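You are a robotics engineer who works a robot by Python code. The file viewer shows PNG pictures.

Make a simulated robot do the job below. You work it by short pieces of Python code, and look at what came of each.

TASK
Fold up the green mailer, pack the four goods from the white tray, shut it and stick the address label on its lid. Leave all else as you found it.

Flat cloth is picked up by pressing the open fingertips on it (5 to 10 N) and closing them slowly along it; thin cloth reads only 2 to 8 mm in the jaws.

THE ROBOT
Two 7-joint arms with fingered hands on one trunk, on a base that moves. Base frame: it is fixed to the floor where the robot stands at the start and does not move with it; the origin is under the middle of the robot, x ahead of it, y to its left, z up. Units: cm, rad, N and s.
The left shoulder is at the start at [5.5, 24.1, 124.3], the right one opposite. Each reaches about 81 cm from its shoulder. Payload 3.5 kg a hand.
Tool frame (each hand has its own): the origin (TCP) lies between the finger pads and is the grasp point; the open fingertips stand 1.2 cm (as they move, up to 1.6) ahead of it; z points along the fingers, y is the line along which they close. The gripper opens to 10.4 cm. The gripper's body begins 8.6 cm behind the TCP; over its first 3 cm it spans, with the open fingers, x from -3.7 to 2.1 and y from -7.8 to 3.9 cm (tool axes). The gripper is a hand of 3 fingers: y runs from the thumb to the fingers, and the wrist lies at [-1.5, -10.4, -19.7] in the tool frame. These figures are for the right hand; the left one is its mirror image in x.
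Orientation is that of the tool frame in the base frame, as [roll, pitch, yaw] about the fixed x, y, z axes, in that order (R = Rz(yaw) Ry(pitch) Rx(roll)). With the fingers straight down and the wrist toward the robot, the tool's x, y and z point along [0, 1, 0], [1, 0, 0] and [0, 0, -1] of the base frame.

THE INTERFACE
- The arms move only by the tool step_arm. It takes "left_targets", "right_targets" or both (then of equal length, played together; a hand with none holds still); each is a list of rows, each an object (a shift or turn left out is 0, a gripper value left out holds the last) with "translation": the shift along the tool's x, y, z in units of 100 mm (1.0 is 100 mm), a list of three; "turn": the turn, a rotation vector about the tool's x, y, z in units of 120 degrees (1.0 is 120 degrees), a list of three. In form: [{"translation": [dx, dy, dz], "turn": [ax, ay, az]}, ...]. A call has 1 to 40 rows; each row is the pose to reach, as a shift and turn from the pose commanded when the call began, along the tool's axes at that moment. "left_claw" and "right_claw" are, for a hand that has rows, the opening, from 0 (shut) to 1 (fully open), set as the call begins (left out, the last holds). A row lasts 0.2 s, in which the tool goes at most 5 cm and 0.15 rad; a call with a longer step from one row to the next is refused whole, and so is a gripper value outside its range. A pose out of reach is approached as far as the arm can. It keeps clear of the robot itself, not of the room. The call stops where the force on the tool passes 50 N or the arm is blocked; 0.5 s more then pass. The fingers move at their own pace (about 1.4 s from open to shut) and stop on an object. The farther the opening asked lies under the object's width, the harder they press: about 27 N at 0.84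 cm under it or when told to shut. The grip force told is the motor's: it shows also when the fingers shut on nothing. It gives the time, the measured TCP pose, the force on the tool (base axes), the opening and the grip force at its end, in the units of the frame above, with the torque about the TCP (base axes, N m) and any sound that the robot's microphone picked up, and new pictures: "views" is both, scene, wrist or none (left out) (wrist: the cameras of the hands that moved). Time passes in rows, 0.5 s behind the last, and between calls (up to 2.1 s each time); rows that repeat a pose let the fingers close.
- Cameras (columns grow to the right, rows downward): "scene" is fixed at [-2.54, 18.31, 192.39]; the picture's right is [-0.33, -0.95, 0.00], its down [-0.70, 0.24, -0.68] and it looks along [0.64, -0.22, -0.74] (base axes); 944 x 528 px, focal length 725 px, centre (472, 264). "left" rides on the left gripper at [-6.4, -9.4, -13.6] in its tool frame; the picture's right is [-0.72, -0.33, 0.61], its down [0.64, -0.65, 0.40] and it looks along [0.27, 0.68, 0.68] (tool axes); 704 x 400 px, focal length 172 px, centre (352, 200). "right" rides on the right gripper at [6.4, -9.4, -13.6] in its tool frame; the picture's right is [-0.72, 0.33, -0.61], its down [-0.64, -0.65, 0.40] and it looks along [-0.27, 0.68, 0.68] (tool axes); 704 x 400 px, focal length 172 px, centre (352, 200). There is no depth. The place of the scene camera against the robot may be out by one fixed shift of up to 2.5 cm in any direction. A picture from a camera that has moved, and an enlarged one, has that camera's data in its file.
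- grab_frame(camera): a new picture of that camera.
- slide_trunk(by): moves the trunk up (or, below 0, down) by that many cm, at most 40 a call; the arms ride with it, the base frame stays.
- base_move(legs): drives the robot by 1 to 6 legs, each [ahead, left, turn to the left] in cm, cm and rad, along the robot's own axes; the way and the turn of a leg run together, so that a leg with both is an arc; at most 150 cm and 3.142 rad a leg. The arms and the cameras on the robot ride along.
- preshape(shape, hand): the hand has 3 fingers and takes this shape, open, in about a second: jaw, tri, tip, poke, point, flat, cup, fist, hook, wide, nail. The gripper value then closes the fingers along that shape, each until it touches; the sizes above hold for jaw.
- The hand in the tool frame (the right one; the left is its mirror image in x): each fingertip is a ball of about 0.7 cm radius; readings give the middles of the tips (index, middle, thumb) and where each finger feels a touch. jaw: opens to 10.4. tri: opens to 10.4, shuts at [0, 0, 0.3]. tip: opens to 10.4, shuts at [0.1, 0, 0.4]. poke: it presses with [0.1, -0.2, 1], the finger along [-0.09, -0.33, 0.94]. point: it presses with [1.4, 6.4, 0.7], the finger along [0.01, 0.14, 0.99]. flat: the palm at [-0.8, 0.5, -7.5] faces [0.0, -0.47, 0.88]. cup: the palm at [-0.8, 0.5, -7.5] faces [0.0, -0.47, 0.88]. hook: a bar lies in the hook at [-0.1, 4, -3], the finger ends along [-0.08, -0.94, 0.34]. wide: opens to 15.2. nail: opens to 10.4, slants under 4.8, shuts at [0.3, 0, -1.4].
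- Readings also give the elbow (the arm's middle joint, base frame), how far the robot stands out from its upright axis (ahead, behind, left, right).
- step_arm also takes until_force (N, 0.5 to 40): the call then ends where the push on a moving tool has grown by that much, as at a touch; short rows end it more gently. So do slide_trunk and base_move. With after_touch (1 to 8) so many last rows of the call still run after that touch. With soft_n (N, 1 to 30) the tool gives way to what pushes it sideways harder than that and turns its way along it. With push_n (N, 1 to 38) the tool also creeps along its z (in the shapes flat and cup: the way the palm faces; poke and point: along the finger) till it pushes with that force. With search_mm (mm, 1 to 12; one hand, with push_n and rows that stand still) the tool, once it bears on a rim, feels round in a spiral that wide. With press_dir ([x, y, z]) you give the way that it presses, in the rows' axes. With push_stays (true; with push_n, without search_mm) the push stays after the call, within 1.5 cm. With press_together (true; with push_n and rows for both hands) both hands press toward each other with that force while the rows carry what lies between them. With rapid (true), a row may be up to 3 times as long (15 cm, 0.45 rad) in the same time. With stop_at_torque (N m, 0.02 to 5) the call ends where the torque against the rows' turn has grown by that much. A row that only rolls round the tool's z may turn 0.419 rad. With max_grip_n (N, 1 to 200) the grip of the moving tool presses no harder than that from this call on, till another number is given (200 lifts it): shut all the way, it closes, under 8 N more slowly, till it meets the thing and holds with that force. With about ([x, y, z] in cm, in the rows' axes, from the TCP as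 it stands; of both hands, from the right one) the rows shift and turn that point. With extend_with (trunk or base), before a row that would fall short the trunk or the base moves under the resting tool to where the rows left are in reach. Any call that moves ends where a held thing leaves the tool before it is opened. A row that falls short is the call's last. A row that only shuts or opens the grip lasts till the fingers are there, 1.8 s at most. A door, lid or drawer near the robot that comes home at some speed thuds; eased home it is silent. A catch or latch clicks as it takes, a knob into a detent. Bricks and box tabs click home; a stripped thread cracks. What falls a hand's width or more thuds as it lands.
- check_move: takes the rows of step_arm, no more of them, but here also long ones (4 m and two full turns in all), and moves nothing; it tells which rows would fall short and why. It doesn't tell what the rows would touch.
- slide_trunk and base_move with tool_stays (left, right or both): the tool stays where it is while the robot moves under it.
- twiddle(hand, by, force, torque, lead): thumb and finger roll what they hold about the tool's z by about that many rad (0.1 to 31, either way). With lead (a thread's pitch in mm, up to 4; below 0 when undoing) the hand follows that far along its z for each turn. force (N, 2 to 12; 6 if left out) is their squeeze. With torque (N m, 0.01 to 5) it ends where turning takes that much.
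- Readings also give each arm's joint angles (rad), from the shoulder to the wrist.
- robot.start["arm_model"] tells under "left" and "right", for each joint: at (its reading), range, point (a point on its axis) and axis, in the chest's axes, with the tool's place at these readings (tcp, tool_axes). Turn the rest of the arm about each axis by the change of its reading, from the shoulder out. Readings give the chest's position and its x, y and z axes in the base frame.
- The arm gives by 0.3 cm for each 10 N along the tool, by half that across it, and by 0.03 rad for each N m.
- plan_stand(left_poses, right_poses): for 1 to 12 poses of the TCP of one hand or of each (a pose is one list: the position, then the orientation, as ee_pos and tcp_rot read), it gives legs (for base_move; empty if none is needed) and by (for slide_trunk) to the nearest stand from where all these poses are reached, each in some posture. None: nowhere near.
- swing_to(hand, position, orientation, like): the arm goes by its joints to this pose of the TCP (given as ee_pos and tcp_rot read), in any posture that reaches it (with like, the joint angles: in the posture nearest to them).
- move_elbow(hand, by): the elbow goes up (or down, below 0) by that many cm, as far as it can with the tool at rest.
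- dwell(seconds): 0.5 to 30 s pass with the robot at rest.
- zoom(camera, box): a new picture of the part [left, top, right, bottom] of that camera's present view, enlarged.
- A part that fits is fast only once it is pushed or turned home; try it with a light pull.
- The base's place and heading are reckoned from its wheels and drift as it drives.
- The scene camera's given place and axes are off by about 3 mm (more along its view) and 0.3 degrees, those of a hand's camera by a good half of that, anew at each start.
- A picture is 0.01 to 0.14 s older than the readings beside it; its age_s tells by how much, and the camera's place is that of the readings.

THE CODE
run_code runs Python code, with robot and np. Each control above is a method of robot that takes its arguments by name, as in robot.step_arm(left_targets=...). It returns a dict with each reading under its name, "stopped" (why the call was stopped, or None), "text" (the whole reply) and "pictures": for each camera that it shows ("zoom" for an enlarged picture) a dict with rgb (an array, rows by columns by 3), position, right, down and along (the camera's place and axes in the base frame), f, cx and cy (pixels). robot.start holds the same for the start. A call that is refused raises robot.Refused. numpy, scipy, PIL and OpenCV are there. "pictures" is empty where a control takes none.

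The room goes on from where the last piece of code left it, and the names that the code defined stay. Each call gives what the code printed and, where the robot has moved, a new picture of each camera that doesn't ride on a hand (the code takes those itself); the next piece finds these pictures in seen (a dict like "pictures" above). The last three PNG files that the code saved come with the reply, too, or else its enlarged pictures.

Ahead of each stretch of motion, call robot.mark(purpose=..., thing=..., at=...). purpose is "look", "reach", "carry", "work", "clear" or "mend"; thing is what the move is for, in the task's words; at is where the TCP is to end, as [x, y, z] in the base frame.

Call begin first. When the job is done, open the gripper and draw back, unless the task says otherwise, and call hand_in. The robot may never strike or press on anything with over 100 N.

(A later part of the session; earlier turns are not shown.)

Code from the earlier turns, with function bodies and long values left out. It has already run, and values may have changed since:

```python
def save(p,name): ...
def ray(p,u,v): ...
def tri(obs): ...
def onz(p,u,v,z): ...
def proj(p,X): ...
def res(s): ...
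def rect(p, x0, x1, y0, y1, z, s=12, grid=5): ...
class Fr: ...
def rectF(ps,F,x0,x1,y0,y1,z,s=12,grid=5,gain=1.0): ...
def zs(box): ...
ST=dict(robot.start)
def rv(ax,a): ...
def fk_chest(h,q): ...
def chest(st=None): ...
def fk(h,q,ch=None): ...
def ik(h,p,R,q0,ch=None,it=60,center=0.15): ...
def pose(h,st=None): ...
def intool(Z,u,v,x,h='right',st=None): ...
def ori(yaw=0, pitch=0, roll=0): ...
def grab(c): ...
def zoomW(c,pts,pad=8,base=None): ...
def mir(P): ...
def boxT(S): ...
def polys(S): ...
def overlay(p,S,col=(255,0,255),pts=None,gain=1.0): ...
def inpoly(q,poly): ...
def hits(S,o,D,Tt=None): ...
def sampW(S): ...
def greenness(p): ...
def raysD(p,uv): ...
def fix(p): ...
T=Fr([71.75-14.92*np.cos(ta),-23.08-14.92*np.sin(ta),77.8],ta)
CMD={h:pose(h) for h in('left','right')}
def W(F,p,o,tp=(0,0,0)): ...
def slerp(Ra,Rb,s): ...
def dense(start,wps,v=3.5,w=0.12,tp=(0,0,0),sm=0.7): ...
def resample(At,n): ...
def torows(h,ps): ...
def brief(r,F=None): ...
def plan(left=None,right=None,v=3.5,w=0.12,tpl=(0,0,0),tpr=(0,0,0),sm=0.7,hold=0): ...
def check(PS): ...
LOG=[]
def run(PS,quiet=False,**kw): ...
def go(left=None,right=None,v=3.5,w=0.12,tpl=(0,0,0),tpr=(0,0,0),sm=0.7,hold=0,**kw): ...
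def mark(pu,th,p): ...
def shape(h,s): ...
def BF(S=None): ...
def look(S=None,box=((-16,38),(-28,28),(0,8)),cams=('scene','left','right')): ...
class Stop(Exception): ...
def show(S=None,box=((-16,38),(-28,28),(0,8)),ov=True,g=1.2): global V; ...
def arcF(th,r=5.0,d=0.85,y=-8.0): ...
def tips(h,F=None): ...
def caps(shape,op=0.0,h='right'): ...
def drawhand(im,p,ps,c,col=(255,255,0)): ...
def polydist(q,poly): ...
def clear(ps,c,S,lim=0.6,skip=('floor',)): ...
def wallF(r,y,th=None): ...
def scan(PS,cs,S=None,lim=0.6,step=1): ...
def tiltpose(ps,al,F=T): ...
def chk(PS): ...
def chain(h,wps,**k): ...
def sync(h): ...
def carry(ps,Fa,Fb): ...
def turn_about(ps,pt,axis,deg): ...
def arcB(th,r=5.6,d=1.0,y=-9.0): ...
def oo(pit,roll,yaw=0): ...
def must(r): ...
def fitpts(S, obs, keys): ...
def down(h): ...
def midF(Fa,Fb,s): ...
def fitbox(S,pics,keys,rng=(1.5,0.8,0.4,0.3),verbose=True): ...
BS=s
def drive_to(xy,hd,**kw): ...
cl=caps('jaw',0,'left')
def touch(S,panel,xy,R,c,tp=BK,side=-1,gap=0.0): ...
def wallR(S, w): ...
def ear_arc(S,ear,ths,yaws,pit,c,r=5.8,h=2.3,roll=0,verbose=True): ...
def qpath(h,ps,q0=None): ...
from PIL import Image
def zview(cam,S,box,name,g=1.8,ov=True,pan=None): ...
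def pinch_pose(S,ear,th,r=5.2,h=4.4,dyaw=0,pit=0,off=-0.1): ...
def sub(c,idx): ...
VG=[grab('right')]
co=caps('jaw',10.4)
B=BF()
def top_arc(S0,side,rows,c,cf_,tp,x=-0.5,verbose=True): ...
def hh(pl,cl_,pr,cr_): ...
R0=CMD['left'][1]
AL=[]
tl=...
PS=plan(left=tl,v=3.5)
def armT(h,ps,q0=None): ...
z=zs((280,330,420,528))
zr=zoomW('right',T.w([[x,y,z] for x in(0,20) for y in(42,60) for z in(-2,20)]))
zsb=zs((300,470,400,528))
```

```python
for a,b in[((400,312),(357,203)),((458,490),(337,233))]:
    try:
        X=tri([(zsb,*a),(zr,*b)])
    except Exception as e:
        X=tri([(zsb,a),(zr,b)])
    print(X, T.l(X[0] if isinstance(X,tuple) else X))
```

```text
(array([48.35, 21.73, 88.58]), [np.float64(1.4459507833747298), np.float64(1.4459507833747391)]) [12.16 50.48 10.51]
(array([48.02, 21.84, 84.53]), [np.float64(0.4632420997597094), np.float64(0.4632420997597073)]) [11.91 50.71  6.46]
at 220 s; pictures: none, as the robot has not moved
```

```python
GL=np.array([11.9,50.7,12.])
def segd(P,a,b): t=np.clip((P-a)@(b-a)/((b-a)@(b-a)),0,1);return np.linalg.norm(P-a-t*(b-a))
def glass(ps,q0=None):
    out=[]
    for a in armT('left',ps,q0):
        out.append(round(min(min(segd(GL-[0,0,k],a[1],a[2]) for k in(0,4,8))-4.8-2.5,segd(GL,a[0],a[1])-6-2.5),1))
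    return out
clj=caps('jaw',5.0,'left');clf=sub(clj,[6,7,8,9]);FL=np.array([0.25,3.2,0.4])
AL=[]
for bw,ld in[(66,0),(78,3),(88,5)]:
    S2=dict(BS);S2.update(B=bw,lid=ld)
    ps,info=touch(S2,'dl',(25.5,14.8),wallR(S2,'B')@ori(0,0,-48),clf,tp=FL);AL.append(ps)
    print(bw,B.l(ps[0]).round(1),info,clear(ps,clj,S2,2,skip=('dl',)))
a0=AL[0];pre=(a0[0]+a0[1]@[0,0,-6.5],a0[1])
tl=[(CMD['left'][0]+[0,0,3],R0,2.0),(B.w([0.5,6,11]),slerp(R0,a0[1],0.2)),(B.w([4,16,19]),slerp(R0,a0[1],0.65)),(pre[0]+B.R@[-2.5,1.5,0.8],slerp(R0,a0[1],0.93)),pre,a0+(2.5,)]
PS=plan(left=tl,v=3.5,w=0.13)
for i,ps in enumerate(PS['left']): print(i,B.l(ps[0]).round(1),clear(ps,cl if i<3 else clj,BS,1.5),hh(ps,clj,pose('right'),co))
print(chk(chain('left',tl+AL[1:])))
print(glass(PS['left']+AL))
```

```text
66 [13.1 14.9 17.5] (np.float64(0.83), 9, [24.8, 15.3]) {}
78 [ 8.9 14.9 18.4] (np.float64(0.86), 9, [24.8, 15.3]) {}
88 [ 5.3 14.9 18.3] (np.float64(0.86), 9, [24.8, 15.3]) {}
0 [0.8 1.7 0.9] {'table': (-0.3, 12)} 5.3
1 [0.8 1.8 2.8] {} 5.1
2 [0.7 2.8 5.3] {} 5.4
3 [0.6 4.3 8. ] {} 6.9
4 [ 0.5  5.8 10.6] {} 8.4
5 [ 1.   7.3 12.1] {} 10.3
6 [ 1.5  8.9 13.3] {} 12.3
7 [ 2.1 10.4 14.6] {} 14.4
8 [ 2.6 12.  15.8] {} 16.6
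9 [ 3.1 13.5 17. ] {} 18.7
10 [ 3.7 15.1 18.3] {} 20.9
11 [ 4.9 16.5 19.3] {} 23.1
12 [ 7.  17.9 20.2] {} 25.5
13 [ 9.1 19.2 21. ] {} 27.9
14 [11.1 20.5 21.8] {} 30.1
15 [13.4 20.6 22. ] {} 30.7
16 [14.6 19.  20.9] {} 29.3
17 [13.9 17.2 19.4] {'dl': (1.3, 9)} 26.9
18 [13.3 15.5 18. ] {'dl': (1.2, 9)} 24.7
19 [13.1 14.9 17.5] {'dl': (1.2, 9)} 24.0
every row is in reach
[np.float64(11.6), np.float64(11.2), np.float64(10.7), np.float64(10.4), np.float64(10.3), np.float64(10.6), np.float64(10.9), np.float64(11.1), np.float64(11.4), np.float64(11.8), np.float64(12.3), np.float64(12.6), np.float64(12.7), np.float64(13.0), np.float64(13.4), np.float64(13.7), np.float64(13.3), np.float64(12.6), np.float64(11.9), np.float64(11.7), np.float64(11.8), np.float64(12.1), np.float64(13.2)]
at 220 s; pictures: scene
```

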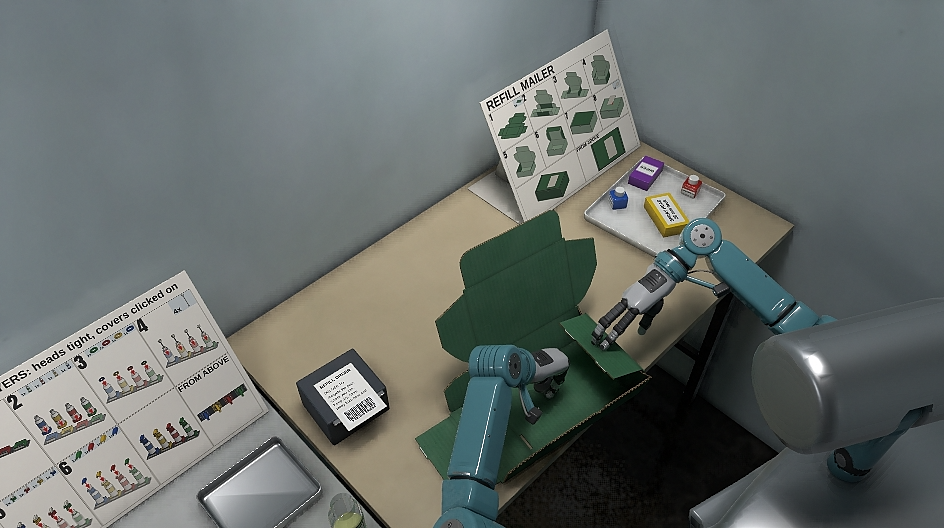

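```python
mark('clear','mailer floor',PS['left'][2][0])
r=run({'left':PS['left'][:3]},quiet=True); must(r)
sync('left')
mark('reach','lid of the mailer (to stand the back wall upright)',pre[0])
r=go(left=tl[1:5],v=3.5,w=0.13,left_claw=0.48); must(r)
V=look()
S=fitbox(BS,[V['scene'],V['left'],V['right']],['x','y','a','B','lid','or','sr','ir'],rng=(1.5,.8,.4,.3))
show(S)
```

```text
t 225.4 stopped: None
left tcp [25.39 23.33 21.62] err [ 0.11 -0.01  0.11] rot 0.019 F [0.49 0.11 0.7 ] open 4.94 grip 0.0 q [1.424, 0.606, -0.586, 1.0, 1.389, -1.496, 0.728]
   tips [[28.19, 22.12, 20.39], [27.81, 23.34, 19.32], [22.22, 23.63, 22.87]]
right tcp [ 4.76 -6.29  8.05] err [ 0.34  0.01 -0.14] rot 0.006 F [-0.21 -0.46  2.1 ] open 9.8 grip 0.0 q [0.991, 0.344, -0.452, 1.292, 1.583, -1.56, -1.171]
   tips [[4.9, -1.06, 9.72], [6.77, -0.92, 9.88], [3.85, -11.68, 5.61]]
  > right_touch: [-, [-0.91, 6.23, 1.15], -]
  > left joints allow a turn about the tool's z of: [1.047, -0.873]
{'x': 62.26, 'y': -20.44, 'a': 14.92, 'B': 70.3, 'lid': 0.2, 'or': 93.0, 'sr': 38.1, 'ir': 32.72} n [393, 285, 196] med 0.083
at 225 s; pictures: scene, a.png, b.png
```

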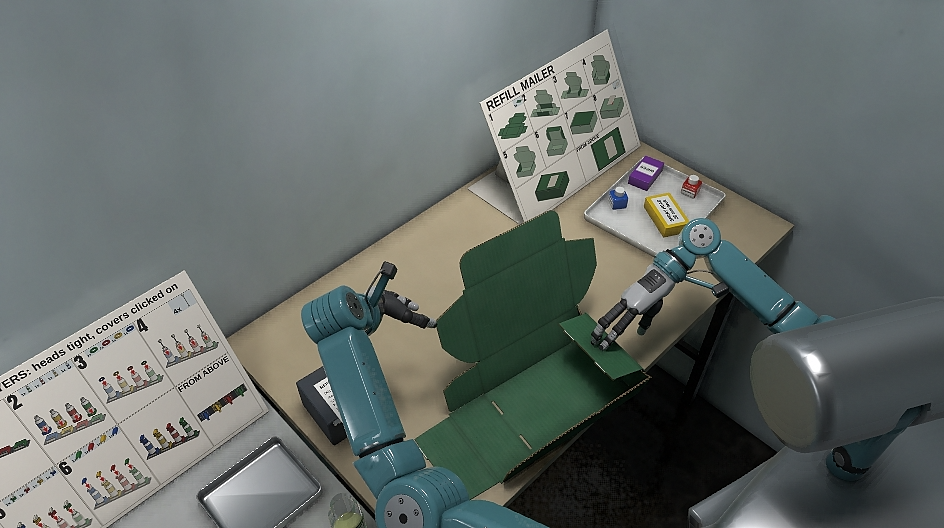

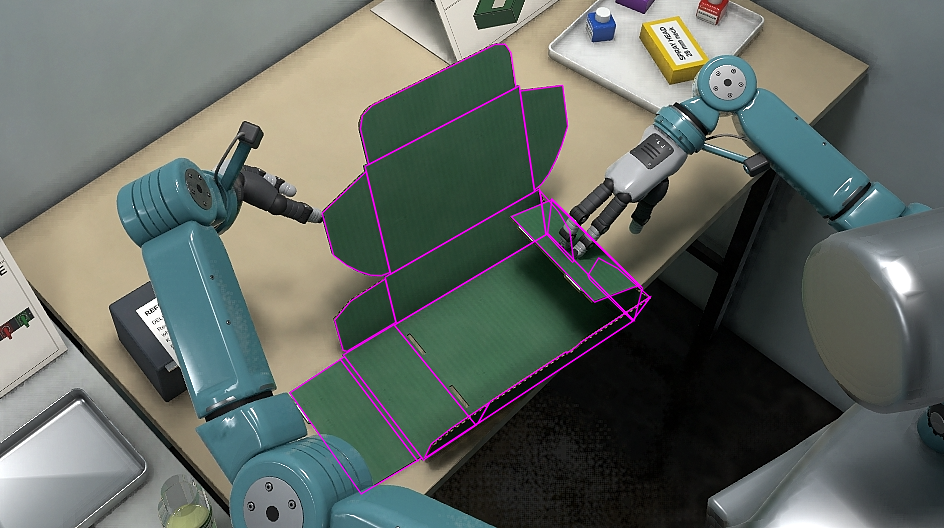

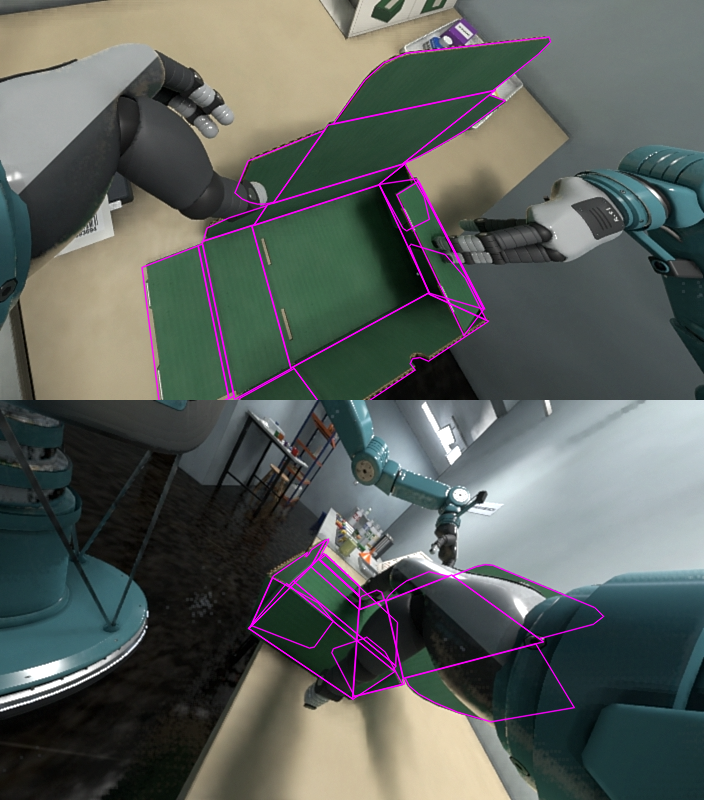

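```python
VG.append(grab('left'))
BS.update({k:S[k] for k in('B','or','sr','ir')})
mark('work','back wall of the mailer',AL[-1][0])
r=go(left=[a0+(2.5,)]+AL[1:],v=1.3,tpl=FL); must(r)
V=look()
S=dict(BS);S.update(B=87,lid=5)
S=fitbox(S,[V['scene'],V['left']],['x','y','a','B','lid','dl','F'],rng=(1.5,.8,.4,.3))
show(S)
z2=zview('left',S,((-10,10),(-14,-4),(0,10)),'c.png',pan=('eFr','eBr'),g=2.5)
```

```text
t 227.9 stopped: None
left tcp [14.96 19.93 18.32] err [-0.12 -0.23  0.05] rot 0.015 F [-0.63  0.07 -0.4 ] open 5.01 grip 0.0 q [0.883, 0.894, -0.48, 1.925, 1.203, -1.045, 1.047]
   tips [[18.0, 18.68, 18.32], [18.06, 19.82, 17.1], [11.56, 20.29, 18.26]]
right tcp [ 4.73 -6.31  8.03] err [ 0.31 -0.   -0.16] rot 0.006 F [-0.98 -1.2   2.6 ] open 9.8 grip 0.0 q [0.99, 0.344, -0.452, 1.29, 1.583, -1.562, -1.173]
   tips [[4.87, -1.08, 9.7], [6.74, -0.94, 9.86], [3.82, -11.7, 5.59]]
  > left_touch: [[-0.61, 2.62, 0.36], -, -]
  > right_touch: [-, [-0.63, 6.15, 1.24], -]
  > left joints allow a turn about the tool's z of: [2.269, -2.793]
{'x': 61.95, 'y': -20.64, 'a': 17.56, 'B': 84.88, 'lid': 3.44, 'dl': 3.46, 'F': 81.23} n [358, 261] med 0.074
at 228 s; pictures: scene, a.png, b.png, c.png
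```

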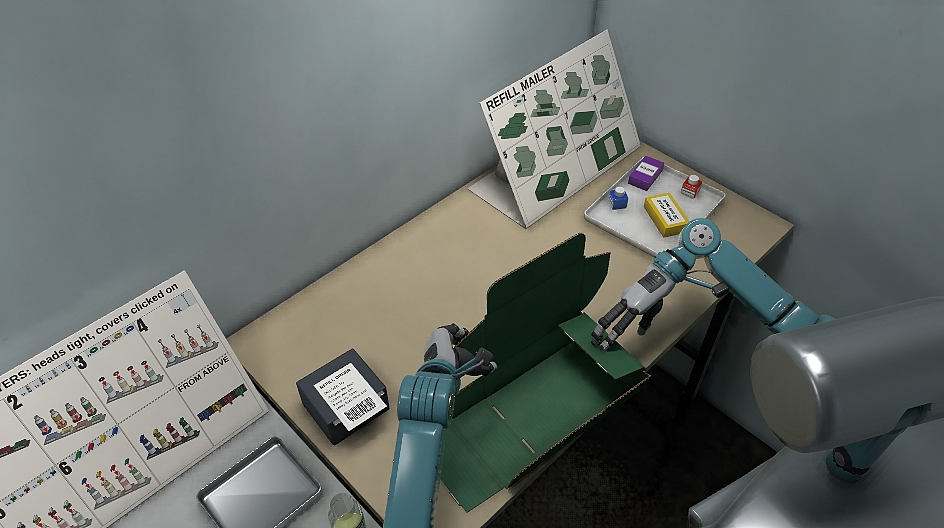

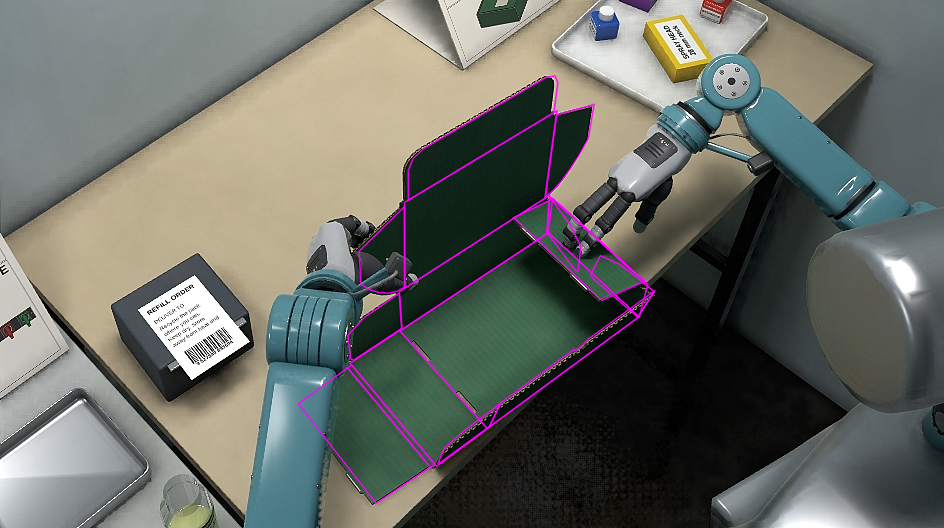

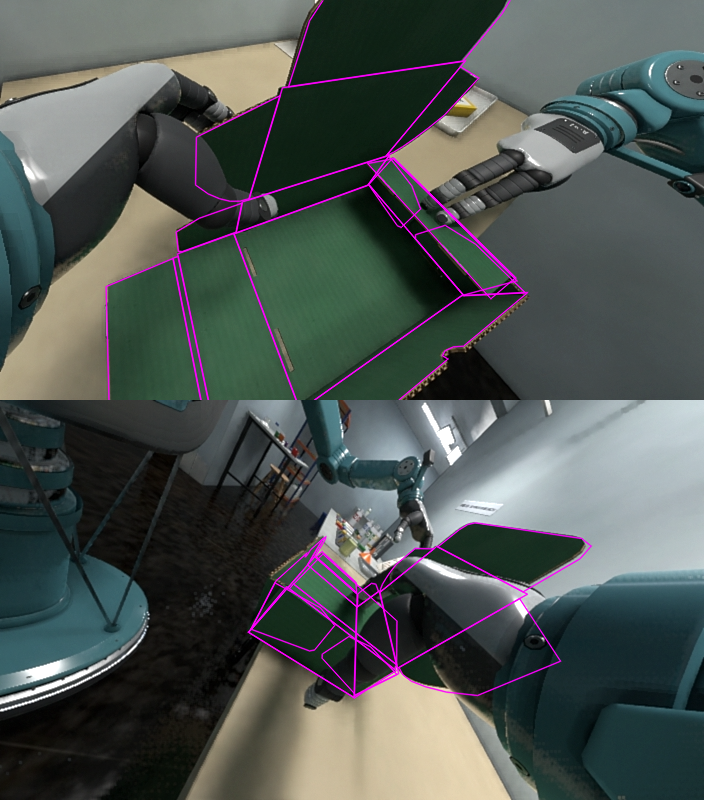

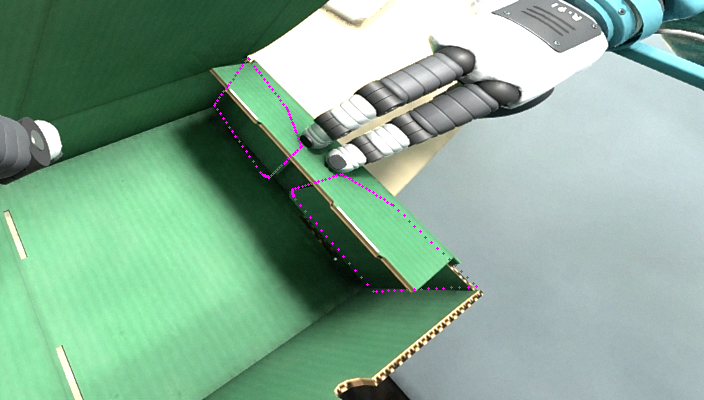

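```python
BS.update({k:S[k] for k in('x','y','a','B','lid','dl')});BS.update(F=80,eFr=93,eBr=93);B=BF()
print(tips('right',B))
def jawpose(S0,side,ph,r_,zt,x=-0.3,o=90,verbose=True):
    """jaw with fingertips on the inner wall (top fold ph, r_ from crease) and thumb tip on the outer wall at height zt"""
    sy=1 if side=='l' else -1;h='left' if side=='l' else 'right';F=BF(S0)
    S2=dict(S0);S2.update({'o'+side:o,'s'+side:ph/2,'i'+side:ph/2});Tt=boxT(S2)
    f=F.l(Tt['i'+side][0]@[x,sy*(20.02+r_),-0.9]+Tt['i'+side][1]);t=F.l(Tt['o'+side][0]@[x,sy*(12.1+zt),-0.9]+Tt['o'+side][1])
    d=f-t;s=np.linalg.norm(d);pit=np.degrees(np.arctan2(d[2],abs(d[1])));op=s-1.45
    ps=W(F,(f+t)/2,(-90*sy,pit,0),(0,0,0.38))
    if verbose: print(ph,'f',f.round(1),'t',t.round(1),'op %.1f pit %.0f'%(op,pit),clear(ps,caps('jaw',op,h),S2,0.8))
    return ps,op
J=[jawpose(BS,'r',ph,r_,zt) for ph,r_,zt in[(95,5.1,4.0),(120,5.0,3.9),(145,4.9,3.4),(165,4.6,3.1),(180,4.3,3.1)]]
print(chk(chain('right',[j[0] for j in J])))
```

```text
[[ -1.25  -7.56   9.7 ]
 [  0.59  -7.2    9.86]
 [ -1.02 -18.24   5.59]]
95 f [-0.3 -6.5  8.3] t [ -0.3 -13.    4.1] op 6.3 pit 33 {'or': (0.1, 12), 'ir': (-0.0, 7)}
120 f [-0.3 -6.8  6. ] t [ -0.3 -13.    4. ] op 5.1 pit 18 {'or': (0.1, 12), 'ir': (0.0, 7)}
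145 f [-0.3 -8.   4.1] t [ -0.3 -13.    3.5] op 3.6 pit 7 {'or': (0.1, 12), 'sr': (0.5, 10), 'ir': (0.0, 9)}
165 f [-0.3 -9.4  3.3] t [ -0.3 -13.    3.2] op 2.1 pit 1 {'or': (0.1, 12), 'sr': (0.5, 10), 'ir': (0.0, 7)}
180 f [ -0.3 -10.6   3.2] t [ -0.3 -13.    3.2] op 1.0 pit -2 {'eFr': (-0.0, 7), 'eBr': (-0.0, 9), 'or': (0.1, 12), 'sr': (0.7, 10), 'ir': (0.0, 7)}
every row is in reach
at 228 s; pictures: scene
```

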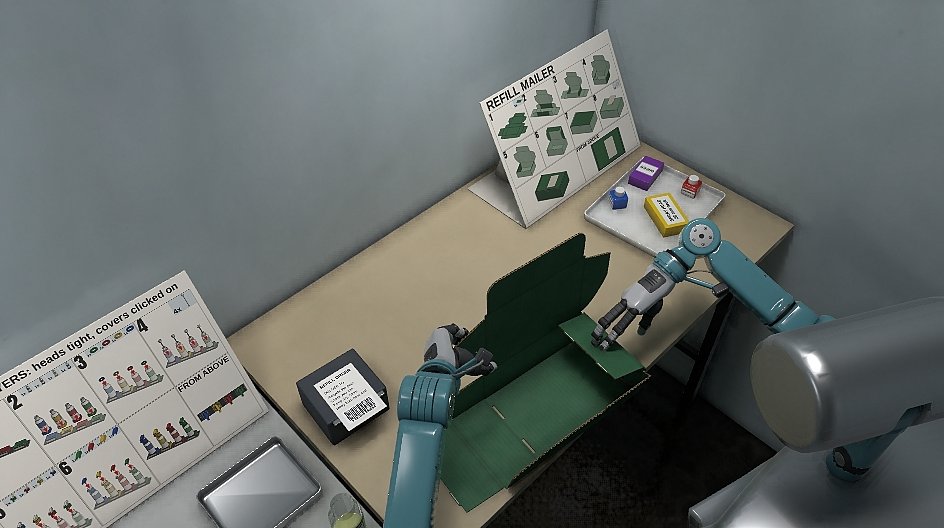

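```python
mark('work','right inner wall of the mailer',J[1][0][0])
r=go(right=[J[0][0]],v=1.8,w=0.1,sm=0.3,right_claw=J[0][1]/10.4); must(r); print(tips('right',B))
r=go(right=[J[1][0]],v=0.8,w=0.1,sm=0.3,right_claw=J[1][1]/10.4,until_force=10); print(tips('right',B))
V=look()
S=dict(BS);S.update({'or':90,'sr':60,'ir':60})
S=fitbox(S,[V['scene'],V['left'],V['right']],['x','y','a','B','lid','F','or','ir'],rng=(1.5,.8,.4,.3))
z1=zview('scene',S,((-10,12),(-16,-4),(0,10)),'a.png',pan=('ir','or','F'))
z2=zview('left',S,((-10,10),(-14,-4),(0,10)),'b.png',pan=('ir','or','F'),g=2.5)
z3=zview('right',S,((-10,12),(-16,-8),(0,10)),'c.png',pan=('ir','or'),g=3)
```

```text
t 229.0 stopped: None
left tcp [14.94 19.91 18.32] err [-0.14 -0.26  0.05] rot 0.015 F [ 0.02 -0.45  0.2 ] open 5.0 grip 0.0 q [0.885, 0.894, -0.48, 1.923, 1.204, -1.047, 1.045]
   tips [[17.97, 18.65, 18.32], [18.04, 19.79, 17.1], [11.54, 20.27, 18.26]]
right tcp [ 5.84 -3.58  6.47] err [ 0.32 -0.02 -0.07] rot 0.006 F [-0.53 -1.41  3.4 ] open 6.5 grip 4.9 q [0.979, 0.246, -0.41, 1.087, 1.676, -1.559, -1.368]
   tips [[5.58, -0.03, 8.3], [7.39, -0.05, 8.43], [5.47, -6.62, 4.14]]
  > left_touch: [[-0.68, 2.51, 0.37], -, -]
  > right_touch: [[0.61, 3.71, 0.91], [-1.11, 4.18, 1.2], -]
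  > right joints allow a turn about the tool's z of: [2.618, -0.698]
[[ -0.66  -6.44   8.3 ]
 [  1.13  -6.24   8.43]
 [  0.02 -13.     4.14]]
t 230.4 stopped: None
left tcp [14.94 19.92 18.31] err [-0.14 -0.24  0.04] rot 0.015 F [ 0.26 -1.11  0.3 ] open 5.01 grip 0.1 q [0.885, 0.894, -0.48, 1.923, 1.204, -1.047, 1.045]
   tips [[17.97, 18.66, 18.3], [18.03, 19.8, 17.08], [11.53, 20.29, 18.26]]
right tcp [ 5.76 -3.52  5.35] err [ 0.25  0.1  -0.04] rot 0.005 F [0.26 0.32 1.9 ] open 4.87 grip 0.1 q [1.028, 0.265, -0.532, 1.199, 1.501, -1.541, -1.218]
   tips [[5.56, -0.27, 5.98], [7.26, -0.43, 6.01], [5.45, -6.29, 4.16]]
  > right_touch: [[0.62, 2.82, 0.81], [-1.1, 2.81, 0.75], -]
  > right joints allow a turn about the tool's z of: [2.443, -0.873]
[[ -0.66  -6.67   5.98]
 [  1.05  -6.63   6.01]
 [ -0.04 -12.67   4.16]]
{'x': 61.85, 'y': -20.03, 'a': 18.23, 'B': 86.21, 'lid': 1.59, 'F': 83.94, 'or': 87.54, 'ir': 54.24} n [367, 189, 262] med 0.087
at 230 s; pictures: scene, a.png, b.png, c.png
```

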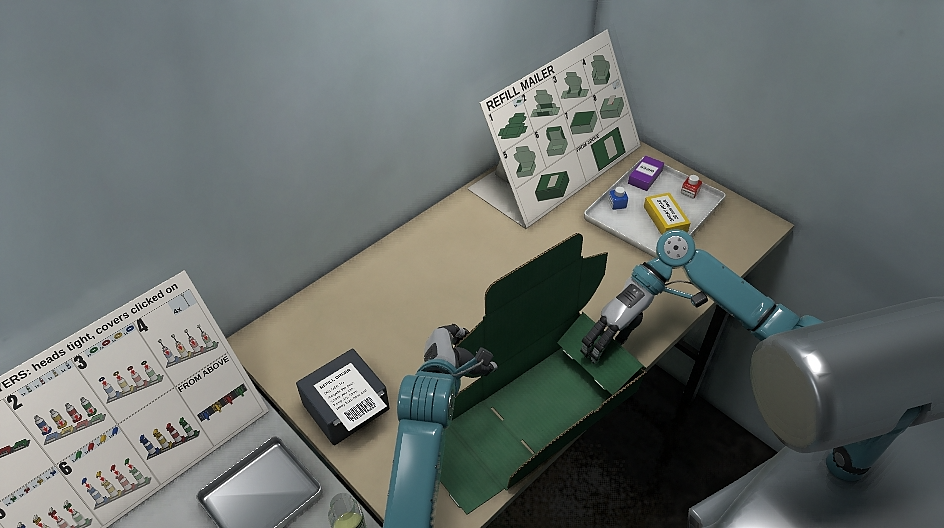

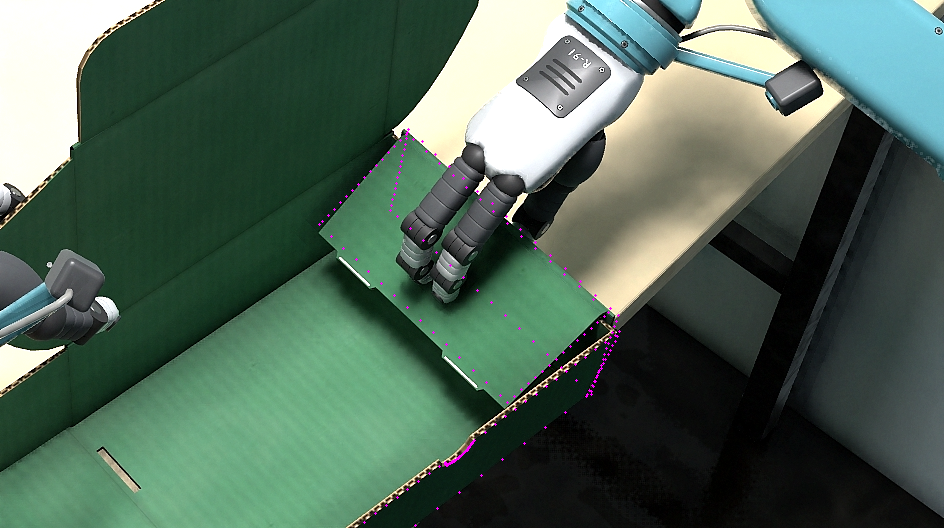

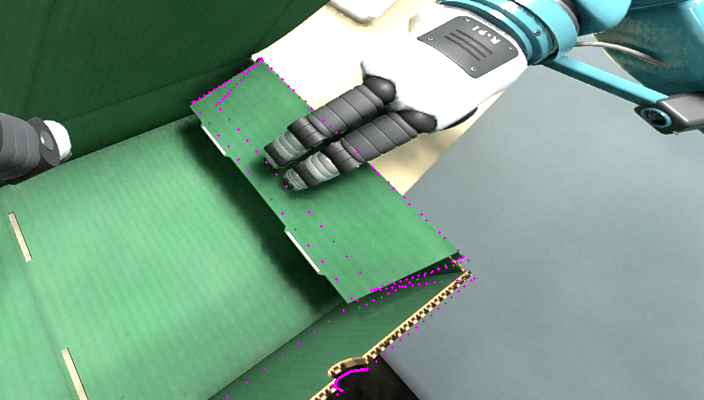

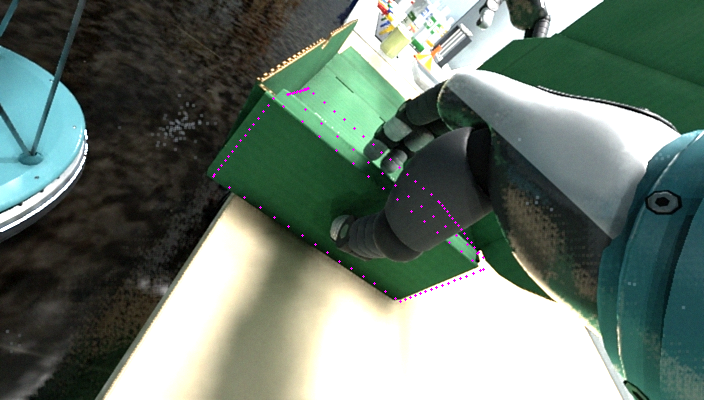

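```python
BS.update({k:S[k] for k in('x','y','a','B','lid','F')});BS['y']-=0.15;B=BF()
print(tips('right',B))
J=[jawpose(BS,'r',ph,r_,zt,x=0.0) for ph,r_,zt in[(145,4.9,3.5),(165,4.6,3.2),(180,4.3,3.1)]]
mark('work','right inner wall of the mailer',J[1][0][0])
r=go(right=[J[0][0]],v=0.8,w=0.1,sm=0.3,right_claw=J[0][1]/10.4,until_force=10,max_grip_n=15); print(tips('right',B))
must(r)
r=go(right=[J[1][0]],v=0.8,w=0.1,sm=0.3,right_claw=J[1][1]/10.4,until_force=10); print(tips('right',B))
V=look()
S=dict(BS);S.update({'or':90,'sr':75,'ir':88})
S=fitbox(S,[V['scene'],V['left'],V['right']],['x','y','a','B','lid','F'],rng=(1.5,.8,.4,.3))
z1=zview('scene',S,((-10,12),(-16,-4),(0,10)),'a.png',ov=False)
z2=zview('left',S,((-10,10),(-14,-8),(0,8)),'b.png',ov=False,g=2.8)
z3=zview('right',S,((-10,12),(-16,-8),(0,10)),'c.png',pan=('ir','or'),g=3)
```

```text
[[ -0.78  -7.13   5.98]
 [  0.93  -7.11   6.01]
 [ -0.23 -13.13   4.16]]
145 f [-0.  -8.   4.1] t [ -0.  -13.    3.6] op 3.6 pit 6 {'or': (0.1, 12), 'sr': (0.4, 10), 'ir': (0.0, 9)}
165 f [ 0.  -9.4  3.3] t [ -0.  -13.    3.3] op 2.1 pit -0 {'or': (0.1, 12), 'sr': (0.4, 10), 'ir': (0.0, 9)}
180 f [ -0.  -10.6   3.2] t [ -0.  -13.    3.2] op 1.0 pit -2 {'eFr': (-0.0, 7), 'eBr': (-0.0, 9), 'or': (0.1, 12), 'sr': (0.7, 10), 'ir': (0.0, 9)}
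t 231.5 stopped: None
left tcp [15.14 20.   18.25] err [ 0.06 -0.16 -0.02] rot 0.015 F [-0.3  -0.41  0.2 ] open 5.01 grip 0.0 q [0.883, 0.894, -0.48, 1.922, 1.204, -1.045, 1.045]
   tips [[18.17, 18.74, 18.24], [18.24, 19.88, 17.02], [11.74, 20.37, 18.2]]
right tcp [ 6.17 -3.68  4.15] err [ 0.21  0.05 -0.11] rot 0.006 F [-0.29  0.57  1.7 ] open 4.1 grip 5.6 q [1.094, 0.244, -0.646, 1.21, 1.358, -1.56, -1.127]
   tips [[5.87, -0.84, 4.06], [7.58, -0.78, 3.98], [5.88, -6.01, 3.71]]
  > right_touch: [[0.62, 2.43, 0.69], -, [-0.04, -1.78, 0.34]]
  > right joints allow a turn about the tool's z of: [2.618, -0.873]
[[ -0.41  -7.67   4.06]
 [  1.29  -7.42   3.98]
 [  0.16 -12.8    3.71]]
t 233.3 stopped: None
left tcp [15.15 20.01 18.25] err [ 0.07 -0.16 -0.02] rot 0.016 F [-0.41  0.3   0.6 ] open 5.01 grip 0.0 q [0.883, 0.894, -0.48, 1.922, 1.204, -1.045, 1.045]
   tips [[18.19, 18.76, 18.24], [18.25, 19.9, 17.02], [11.75, 20.36, 18.19]]
right tcp [ 6.13 -4.22  3.52] err [ 0.24  0.2  -0.18] rot 0.003 F [ 0.79 -0.91 -0.6 ] open 2.24 grip 7.7 q [1.115, 0.244, -0.698, 1.23, 1.29, -1.574, -1.086]
   tips [[5.71, -2.51, 3.17], [7.43, -2.52, 3.27], [5.99, -5.31, 3.44]]
  > right_touch: [[0.69, 1.25, 0.42], [-1.07, 1.15, 0.41], [0.03, -0.53, 0.08]]
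  > right joints allow a turn about the tool's z of: [2.618, -0.873]
[[ -0.38  -9.35   3.17]
 [  1.33  -9.17   3.27]
 [  0.2  -12.1    3.44]]
{'x': 61.66, 'y': -19.65, 'a': 18.56, 'B': 85.37, 'lid': 2.26, 'F': 85.0} n [320, 187, 264] med 0.097
at 233 s; pictures: scene, a.png, b.png, c.png
```

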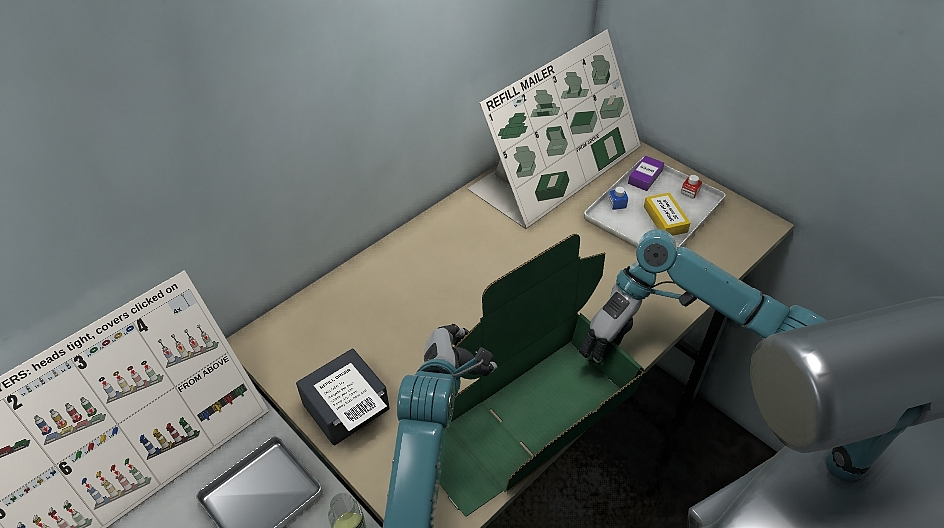

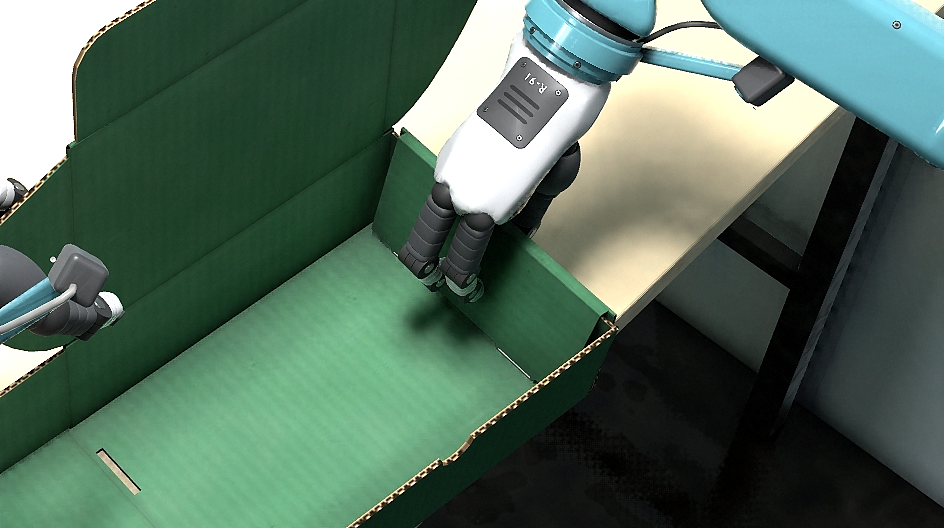

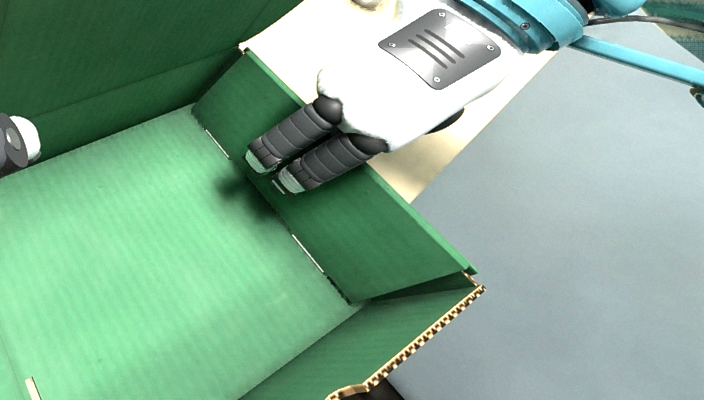

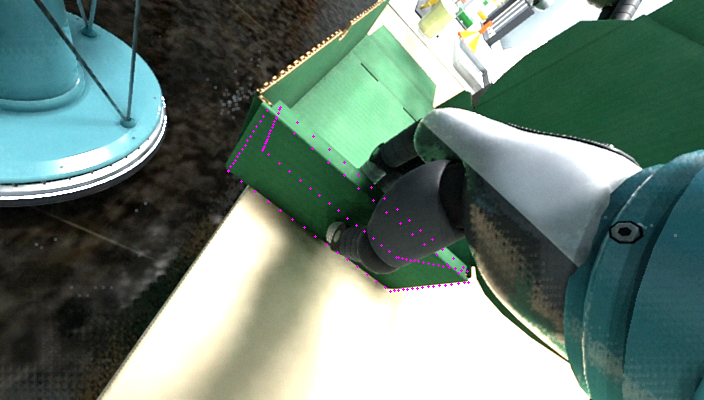

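```python
BS.update({k:S[k] for k in('x','y','a','B','lid','F')});B=BF()
p=B.l(CMD['right'][0]);print(p)
g=W(B,(p[0],p[1]-0.45,p[2]-0.15),(90,-1,0))
mark('work','right inner wall of the mailer',g[0])
r=run({'right':[g,g,g,g,g]},right_claw=0,max_grip_n=200); print(tips('right',B))
V=look()
S=dict(BS);S.update({'or':90,'sr':90,'ir':90})
S=fitbox(S,[V['scene'],V['left'],V['right']],['x','y','a','B','lid','F'],rng=(1.5,.8,.4,.3))
z1=zview('scene',S,((-10,12),(-16,-4),(0,10)),'a.png',ov=False)
z2=zview('left',S,((-10,10),(-14,-8),(0,8)),'b.png',ov=False,g=2.8)
```

```text
[ -0.06 -11.79   3.7 ]
t 234.5 stopped: None
left tcp [15.15 20.01 18.25] err [ 0.07 -0.16 -0.02] rot 0.016 F [-0.22 -0.01 -0.1 ] open 5.01 grip 0.2 q [0.883, 0.894, -0.48, 1.922, 1.204, -1.045, 1.045]
   tips [[18.19, 18.76, 18.24], [18.25, 19.9, 17.02], [11.75, 20.36, 18.19]]
right tcp [ 5.89 -4.68  3.38] err [ 0.05  0.18 -0.17] rot 0.004 F [ 0.31  0.19 -0.3 ] open 1.33 grip 27.2 q [1.119, 0.25, -0.703, 1.23, 1.288, -1.585, -1.094]
   tips [[5.35, -3.42, 3.05], [7.21, -3.51, 3.17], [5.82, -5.23, 3.28]]
  > left_mean force: [0.22, -0.46, -0.12]
  > right_mean force: [0.23, 0.72, 0.18]
  > right_touch: [[0.59, 0.82, 0.3], [-1.04, 0.76, 0.21], [0.02, -0.28, 0.02]]
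  > right joints allow a turn about the tool's z of: [2.793, -0.873]
[[ -0.69 -10.85   3.05]
 [  1.17 -10.75   3.17]
 [ -0.05 -12.6    3.28]]
{'x': 61.51, 'y': -19.67, 'a': 18.67, 'B': 84.89, 'lid': 2.26, 'F': 85.06} n [326, 178, 259] med 0.077
at 235 s; pictures: scene, a.png, b.png
```

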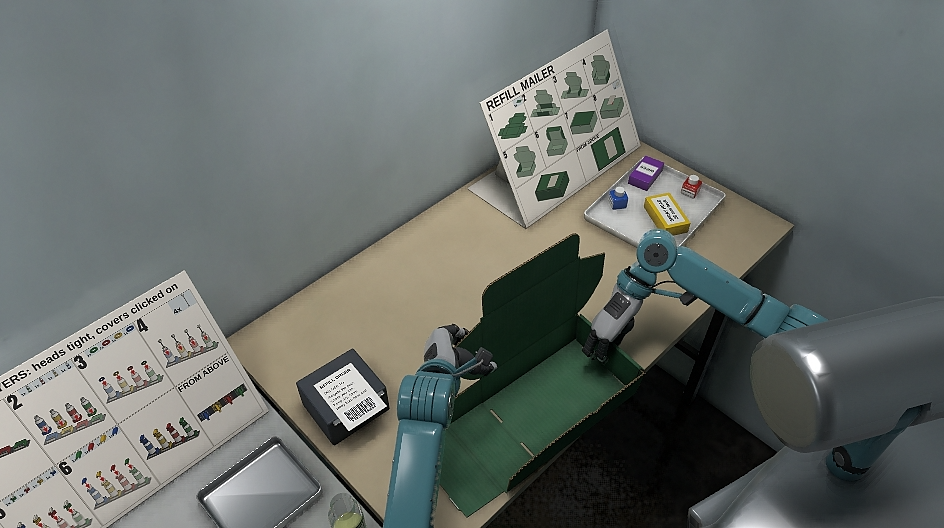

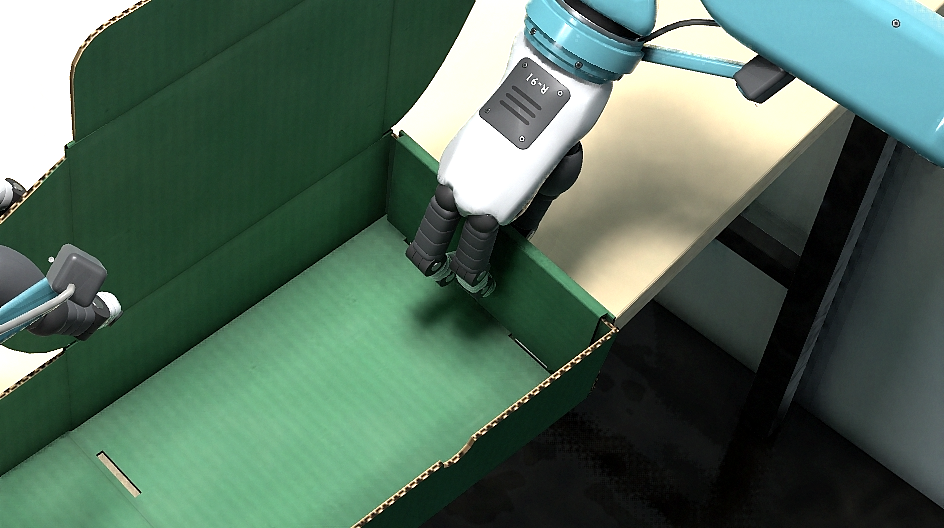

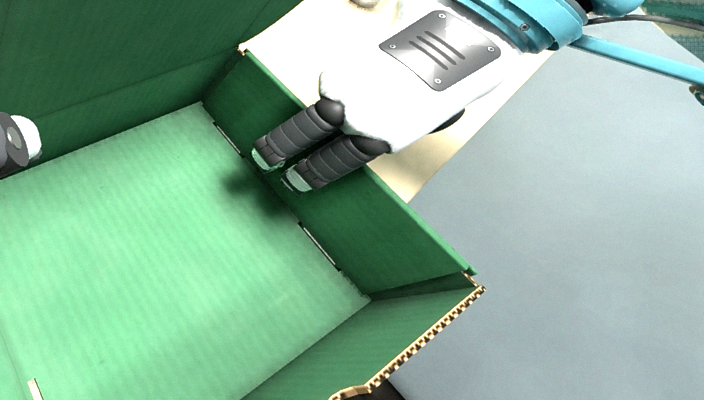

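```python
print(LOG[-1]['text'])
print([ (l['t'],[x for x in l['text'].split('\n') if 'click' in x or 'sound' in x or 'heard' in x]) for l in LOG[-6:]])
BS.update({k:S[k] for k in('x','y','a','B','lid','F')});B=BF()
z1=zview('scene',S,((-8,-1),(-13,-9),(0,3)),'a.png',ov=False,g=2.2)
z2=zview('left',S,((-7,-1),(-12.5,-10),(0,2)),'b.png',ov=False,g=2.8)
z3=zview('right',S,((-9,0),(-13,-11),(0,8)),'c.png',ov=False,g=3)
```

```text
t: 234.5
left_ee_pos: [63.68, -4.77, 96.32]
left_tcp_rot: [-3.084, 0.822, 1.873]
left_wrist_force: [-0.2, -0.1, -0.1]
left_mean force: [0.22, -0.46, -0.12]
left_ft_torque: [-0.02, -0.04, 0.01]
left_opening: 5.01
left_grasp_force: 0.2
left_shape: jaw
left_fingertips: [[-0.58, 3.2, 0.45], [1.09, 3.12, 0.45], [-0.01, -3.41, 0.29]]
left_joint angles: [0.883, 0.894, -0.48, 1.922, 1.204, -1.045, 1.045]
left_elbow: [25.91, 17.15, 98.14]
right_ee_pos: [65.47, -31.08, 81.45]
right_tcp_rot: [-3.123, 0.0, -2.814]
right_wrist_force: [0.2, 0.3, -0.3]
right_mean force: [0.23, 0.72, 0.18]
right_ft_torque: [0.07, 0.01, -0.05]
right_opening: 1.33
right_grasp_force: 27.2
right_shape: jaw
right_fingertips: [[0.66, 1.21, 0.31], [-1.2, 1.3, 0.19], [0.02, -0.55, 0.11]]
right_touch: [[0.59, 0.82, 0.3], [-1.04, 0.76, 0.21], [0.02, -0.28, 0.02]]
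right_joint angles: [1.119, 0.25, -0.703, 1.23, 1.288, -1.585, -1.094]
right_elbow: [48.26, -56.73, 95.89]
right joints allow a turn about the tool's z of: [2.793, -0.873]
trunk travel left (down, up): [-21.8, 53.6]
robot x, y, heading: [10.04, -32.73, 0.159]
stands out: [63.8, 24.0, 54.5, 37.2]
chest position: [17.17, -31.54, 112.4]
chest axes: [[0.9674, 0.1523, -0.2023], [-0.1556, 0.9878, 0.0], [0.1998, 0.0315, 0.9793]]
[(227.9, []), (229.0, []), (230.4, []), (231.5, []), (233.3, []), (234.5, [])]
at 235 s; pictures: a.png, b.png, c.png
```

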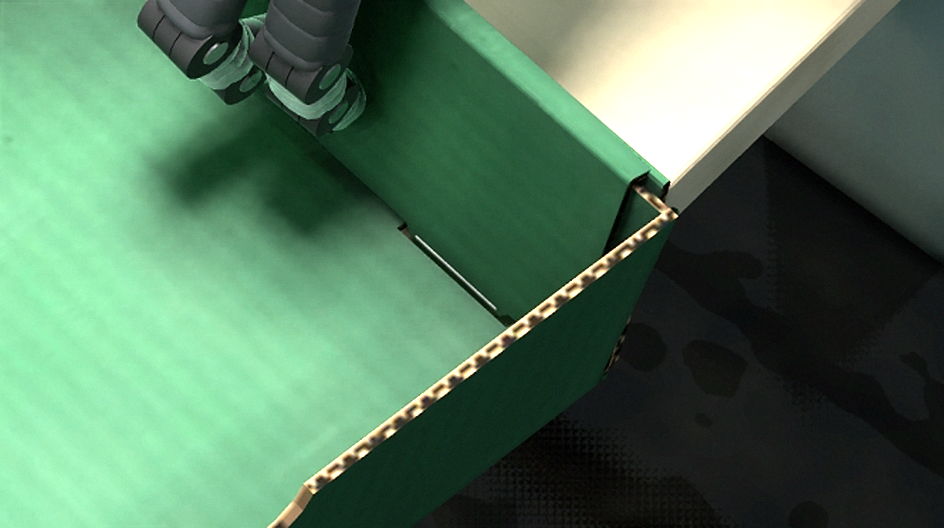

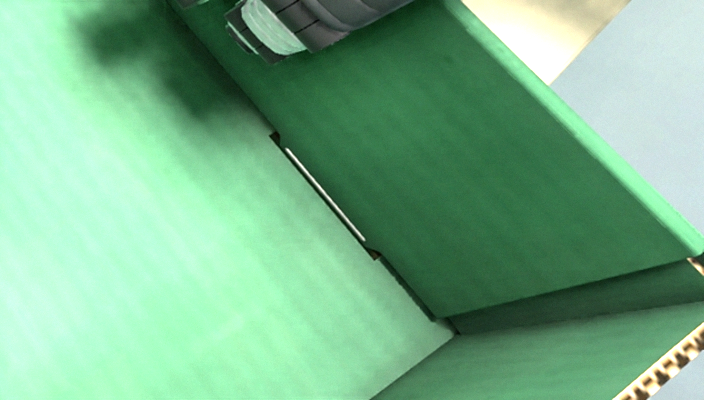

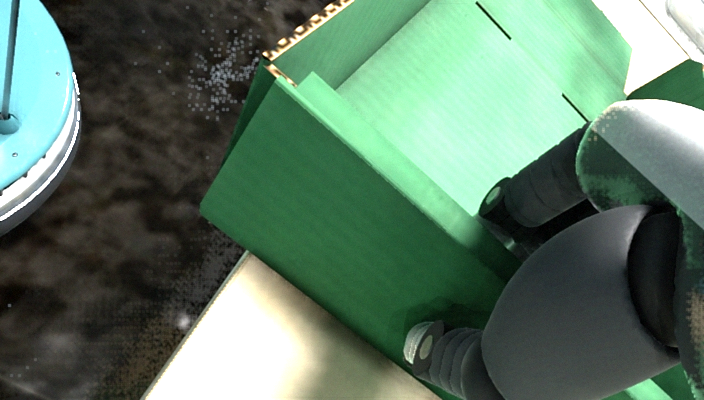

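```python
g=CMD['right']
mark('work','right inner wall of the mailer (tabs into the slots)',g[0]-[0,0,1.0])
r=run({'right':[(g[0]-[0,0,0.15*k],g[1]) for k in range(1,9)]},until_force=20); print(tips('right',B))
print([x for x in r['text'].split('\n') if 'click' in x or 'sound' in x or 'heard' in x])
z1=zview('scene',S,((-8,-1),(-13,-9),(0,3)),'a.png',ov=False,g=2.2)
z2=zview('left',S,((-7,-1),(-12.5,-10),(0,2)),'b.png',ov=False,g=2.8)
z3=zview('right',S,((-9,0),(-13,-11),(0,8)),'c.png',ov=False,g=3)
```

```text
t 237.0 stopped: stopped in row 8 (right hand): the force on the tool changed by as much as was asked; the commanded pose now lies on the row's line, as far along as the tool got
left tcp [15.1  20.02 18.29] err [ 0.02 -0.14  0.02] rot 0.015 F [0.94 0.12 0.4 ] open 5.02 grip 0.0 q [0.883, 0.894, -0.48, 1.923, 1.204, -1.045, 1.045]
   tips [[18.14, 18.77, 18.29], [18.2, 19.92, 17.07], [11.7, 20.37, 18.23]]
right tcp [ 6.   -4.62  3.32] err [-0.01  0.    0.11] rot 0.000 F [-0.89 -0.03  3.7 ] open 1.08 grip 27.3 q [1.121, 0.246, -0.702, 1.222, 1.288, -1.585, -1.103]
   tips [[5.7, -3.45, 2.98], [7.24, -3.48, 3.03], [5.92, -5.17, 3.22]]
  > right_touch: [[0.41, 0.85, 0.33], [-1.17, 0.82, 0.29], [-0.04, -0.08, 0.08]]
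  > right joints allow a turn about the tool's z of: [2.793, -0.873]
  > stopped in row 8 (right hand): the force on the tool changed by as much as was asked; the commanded pose now lies on the row's line, as far along as the tool got
[[ -0.21 -10.87   2.98]
 [  1.33 -10.74   3.03]
 [  0.18 -12.56   3.22]]
[]
at 237 s; pictures: scene, a.png, b.png, c.png
```

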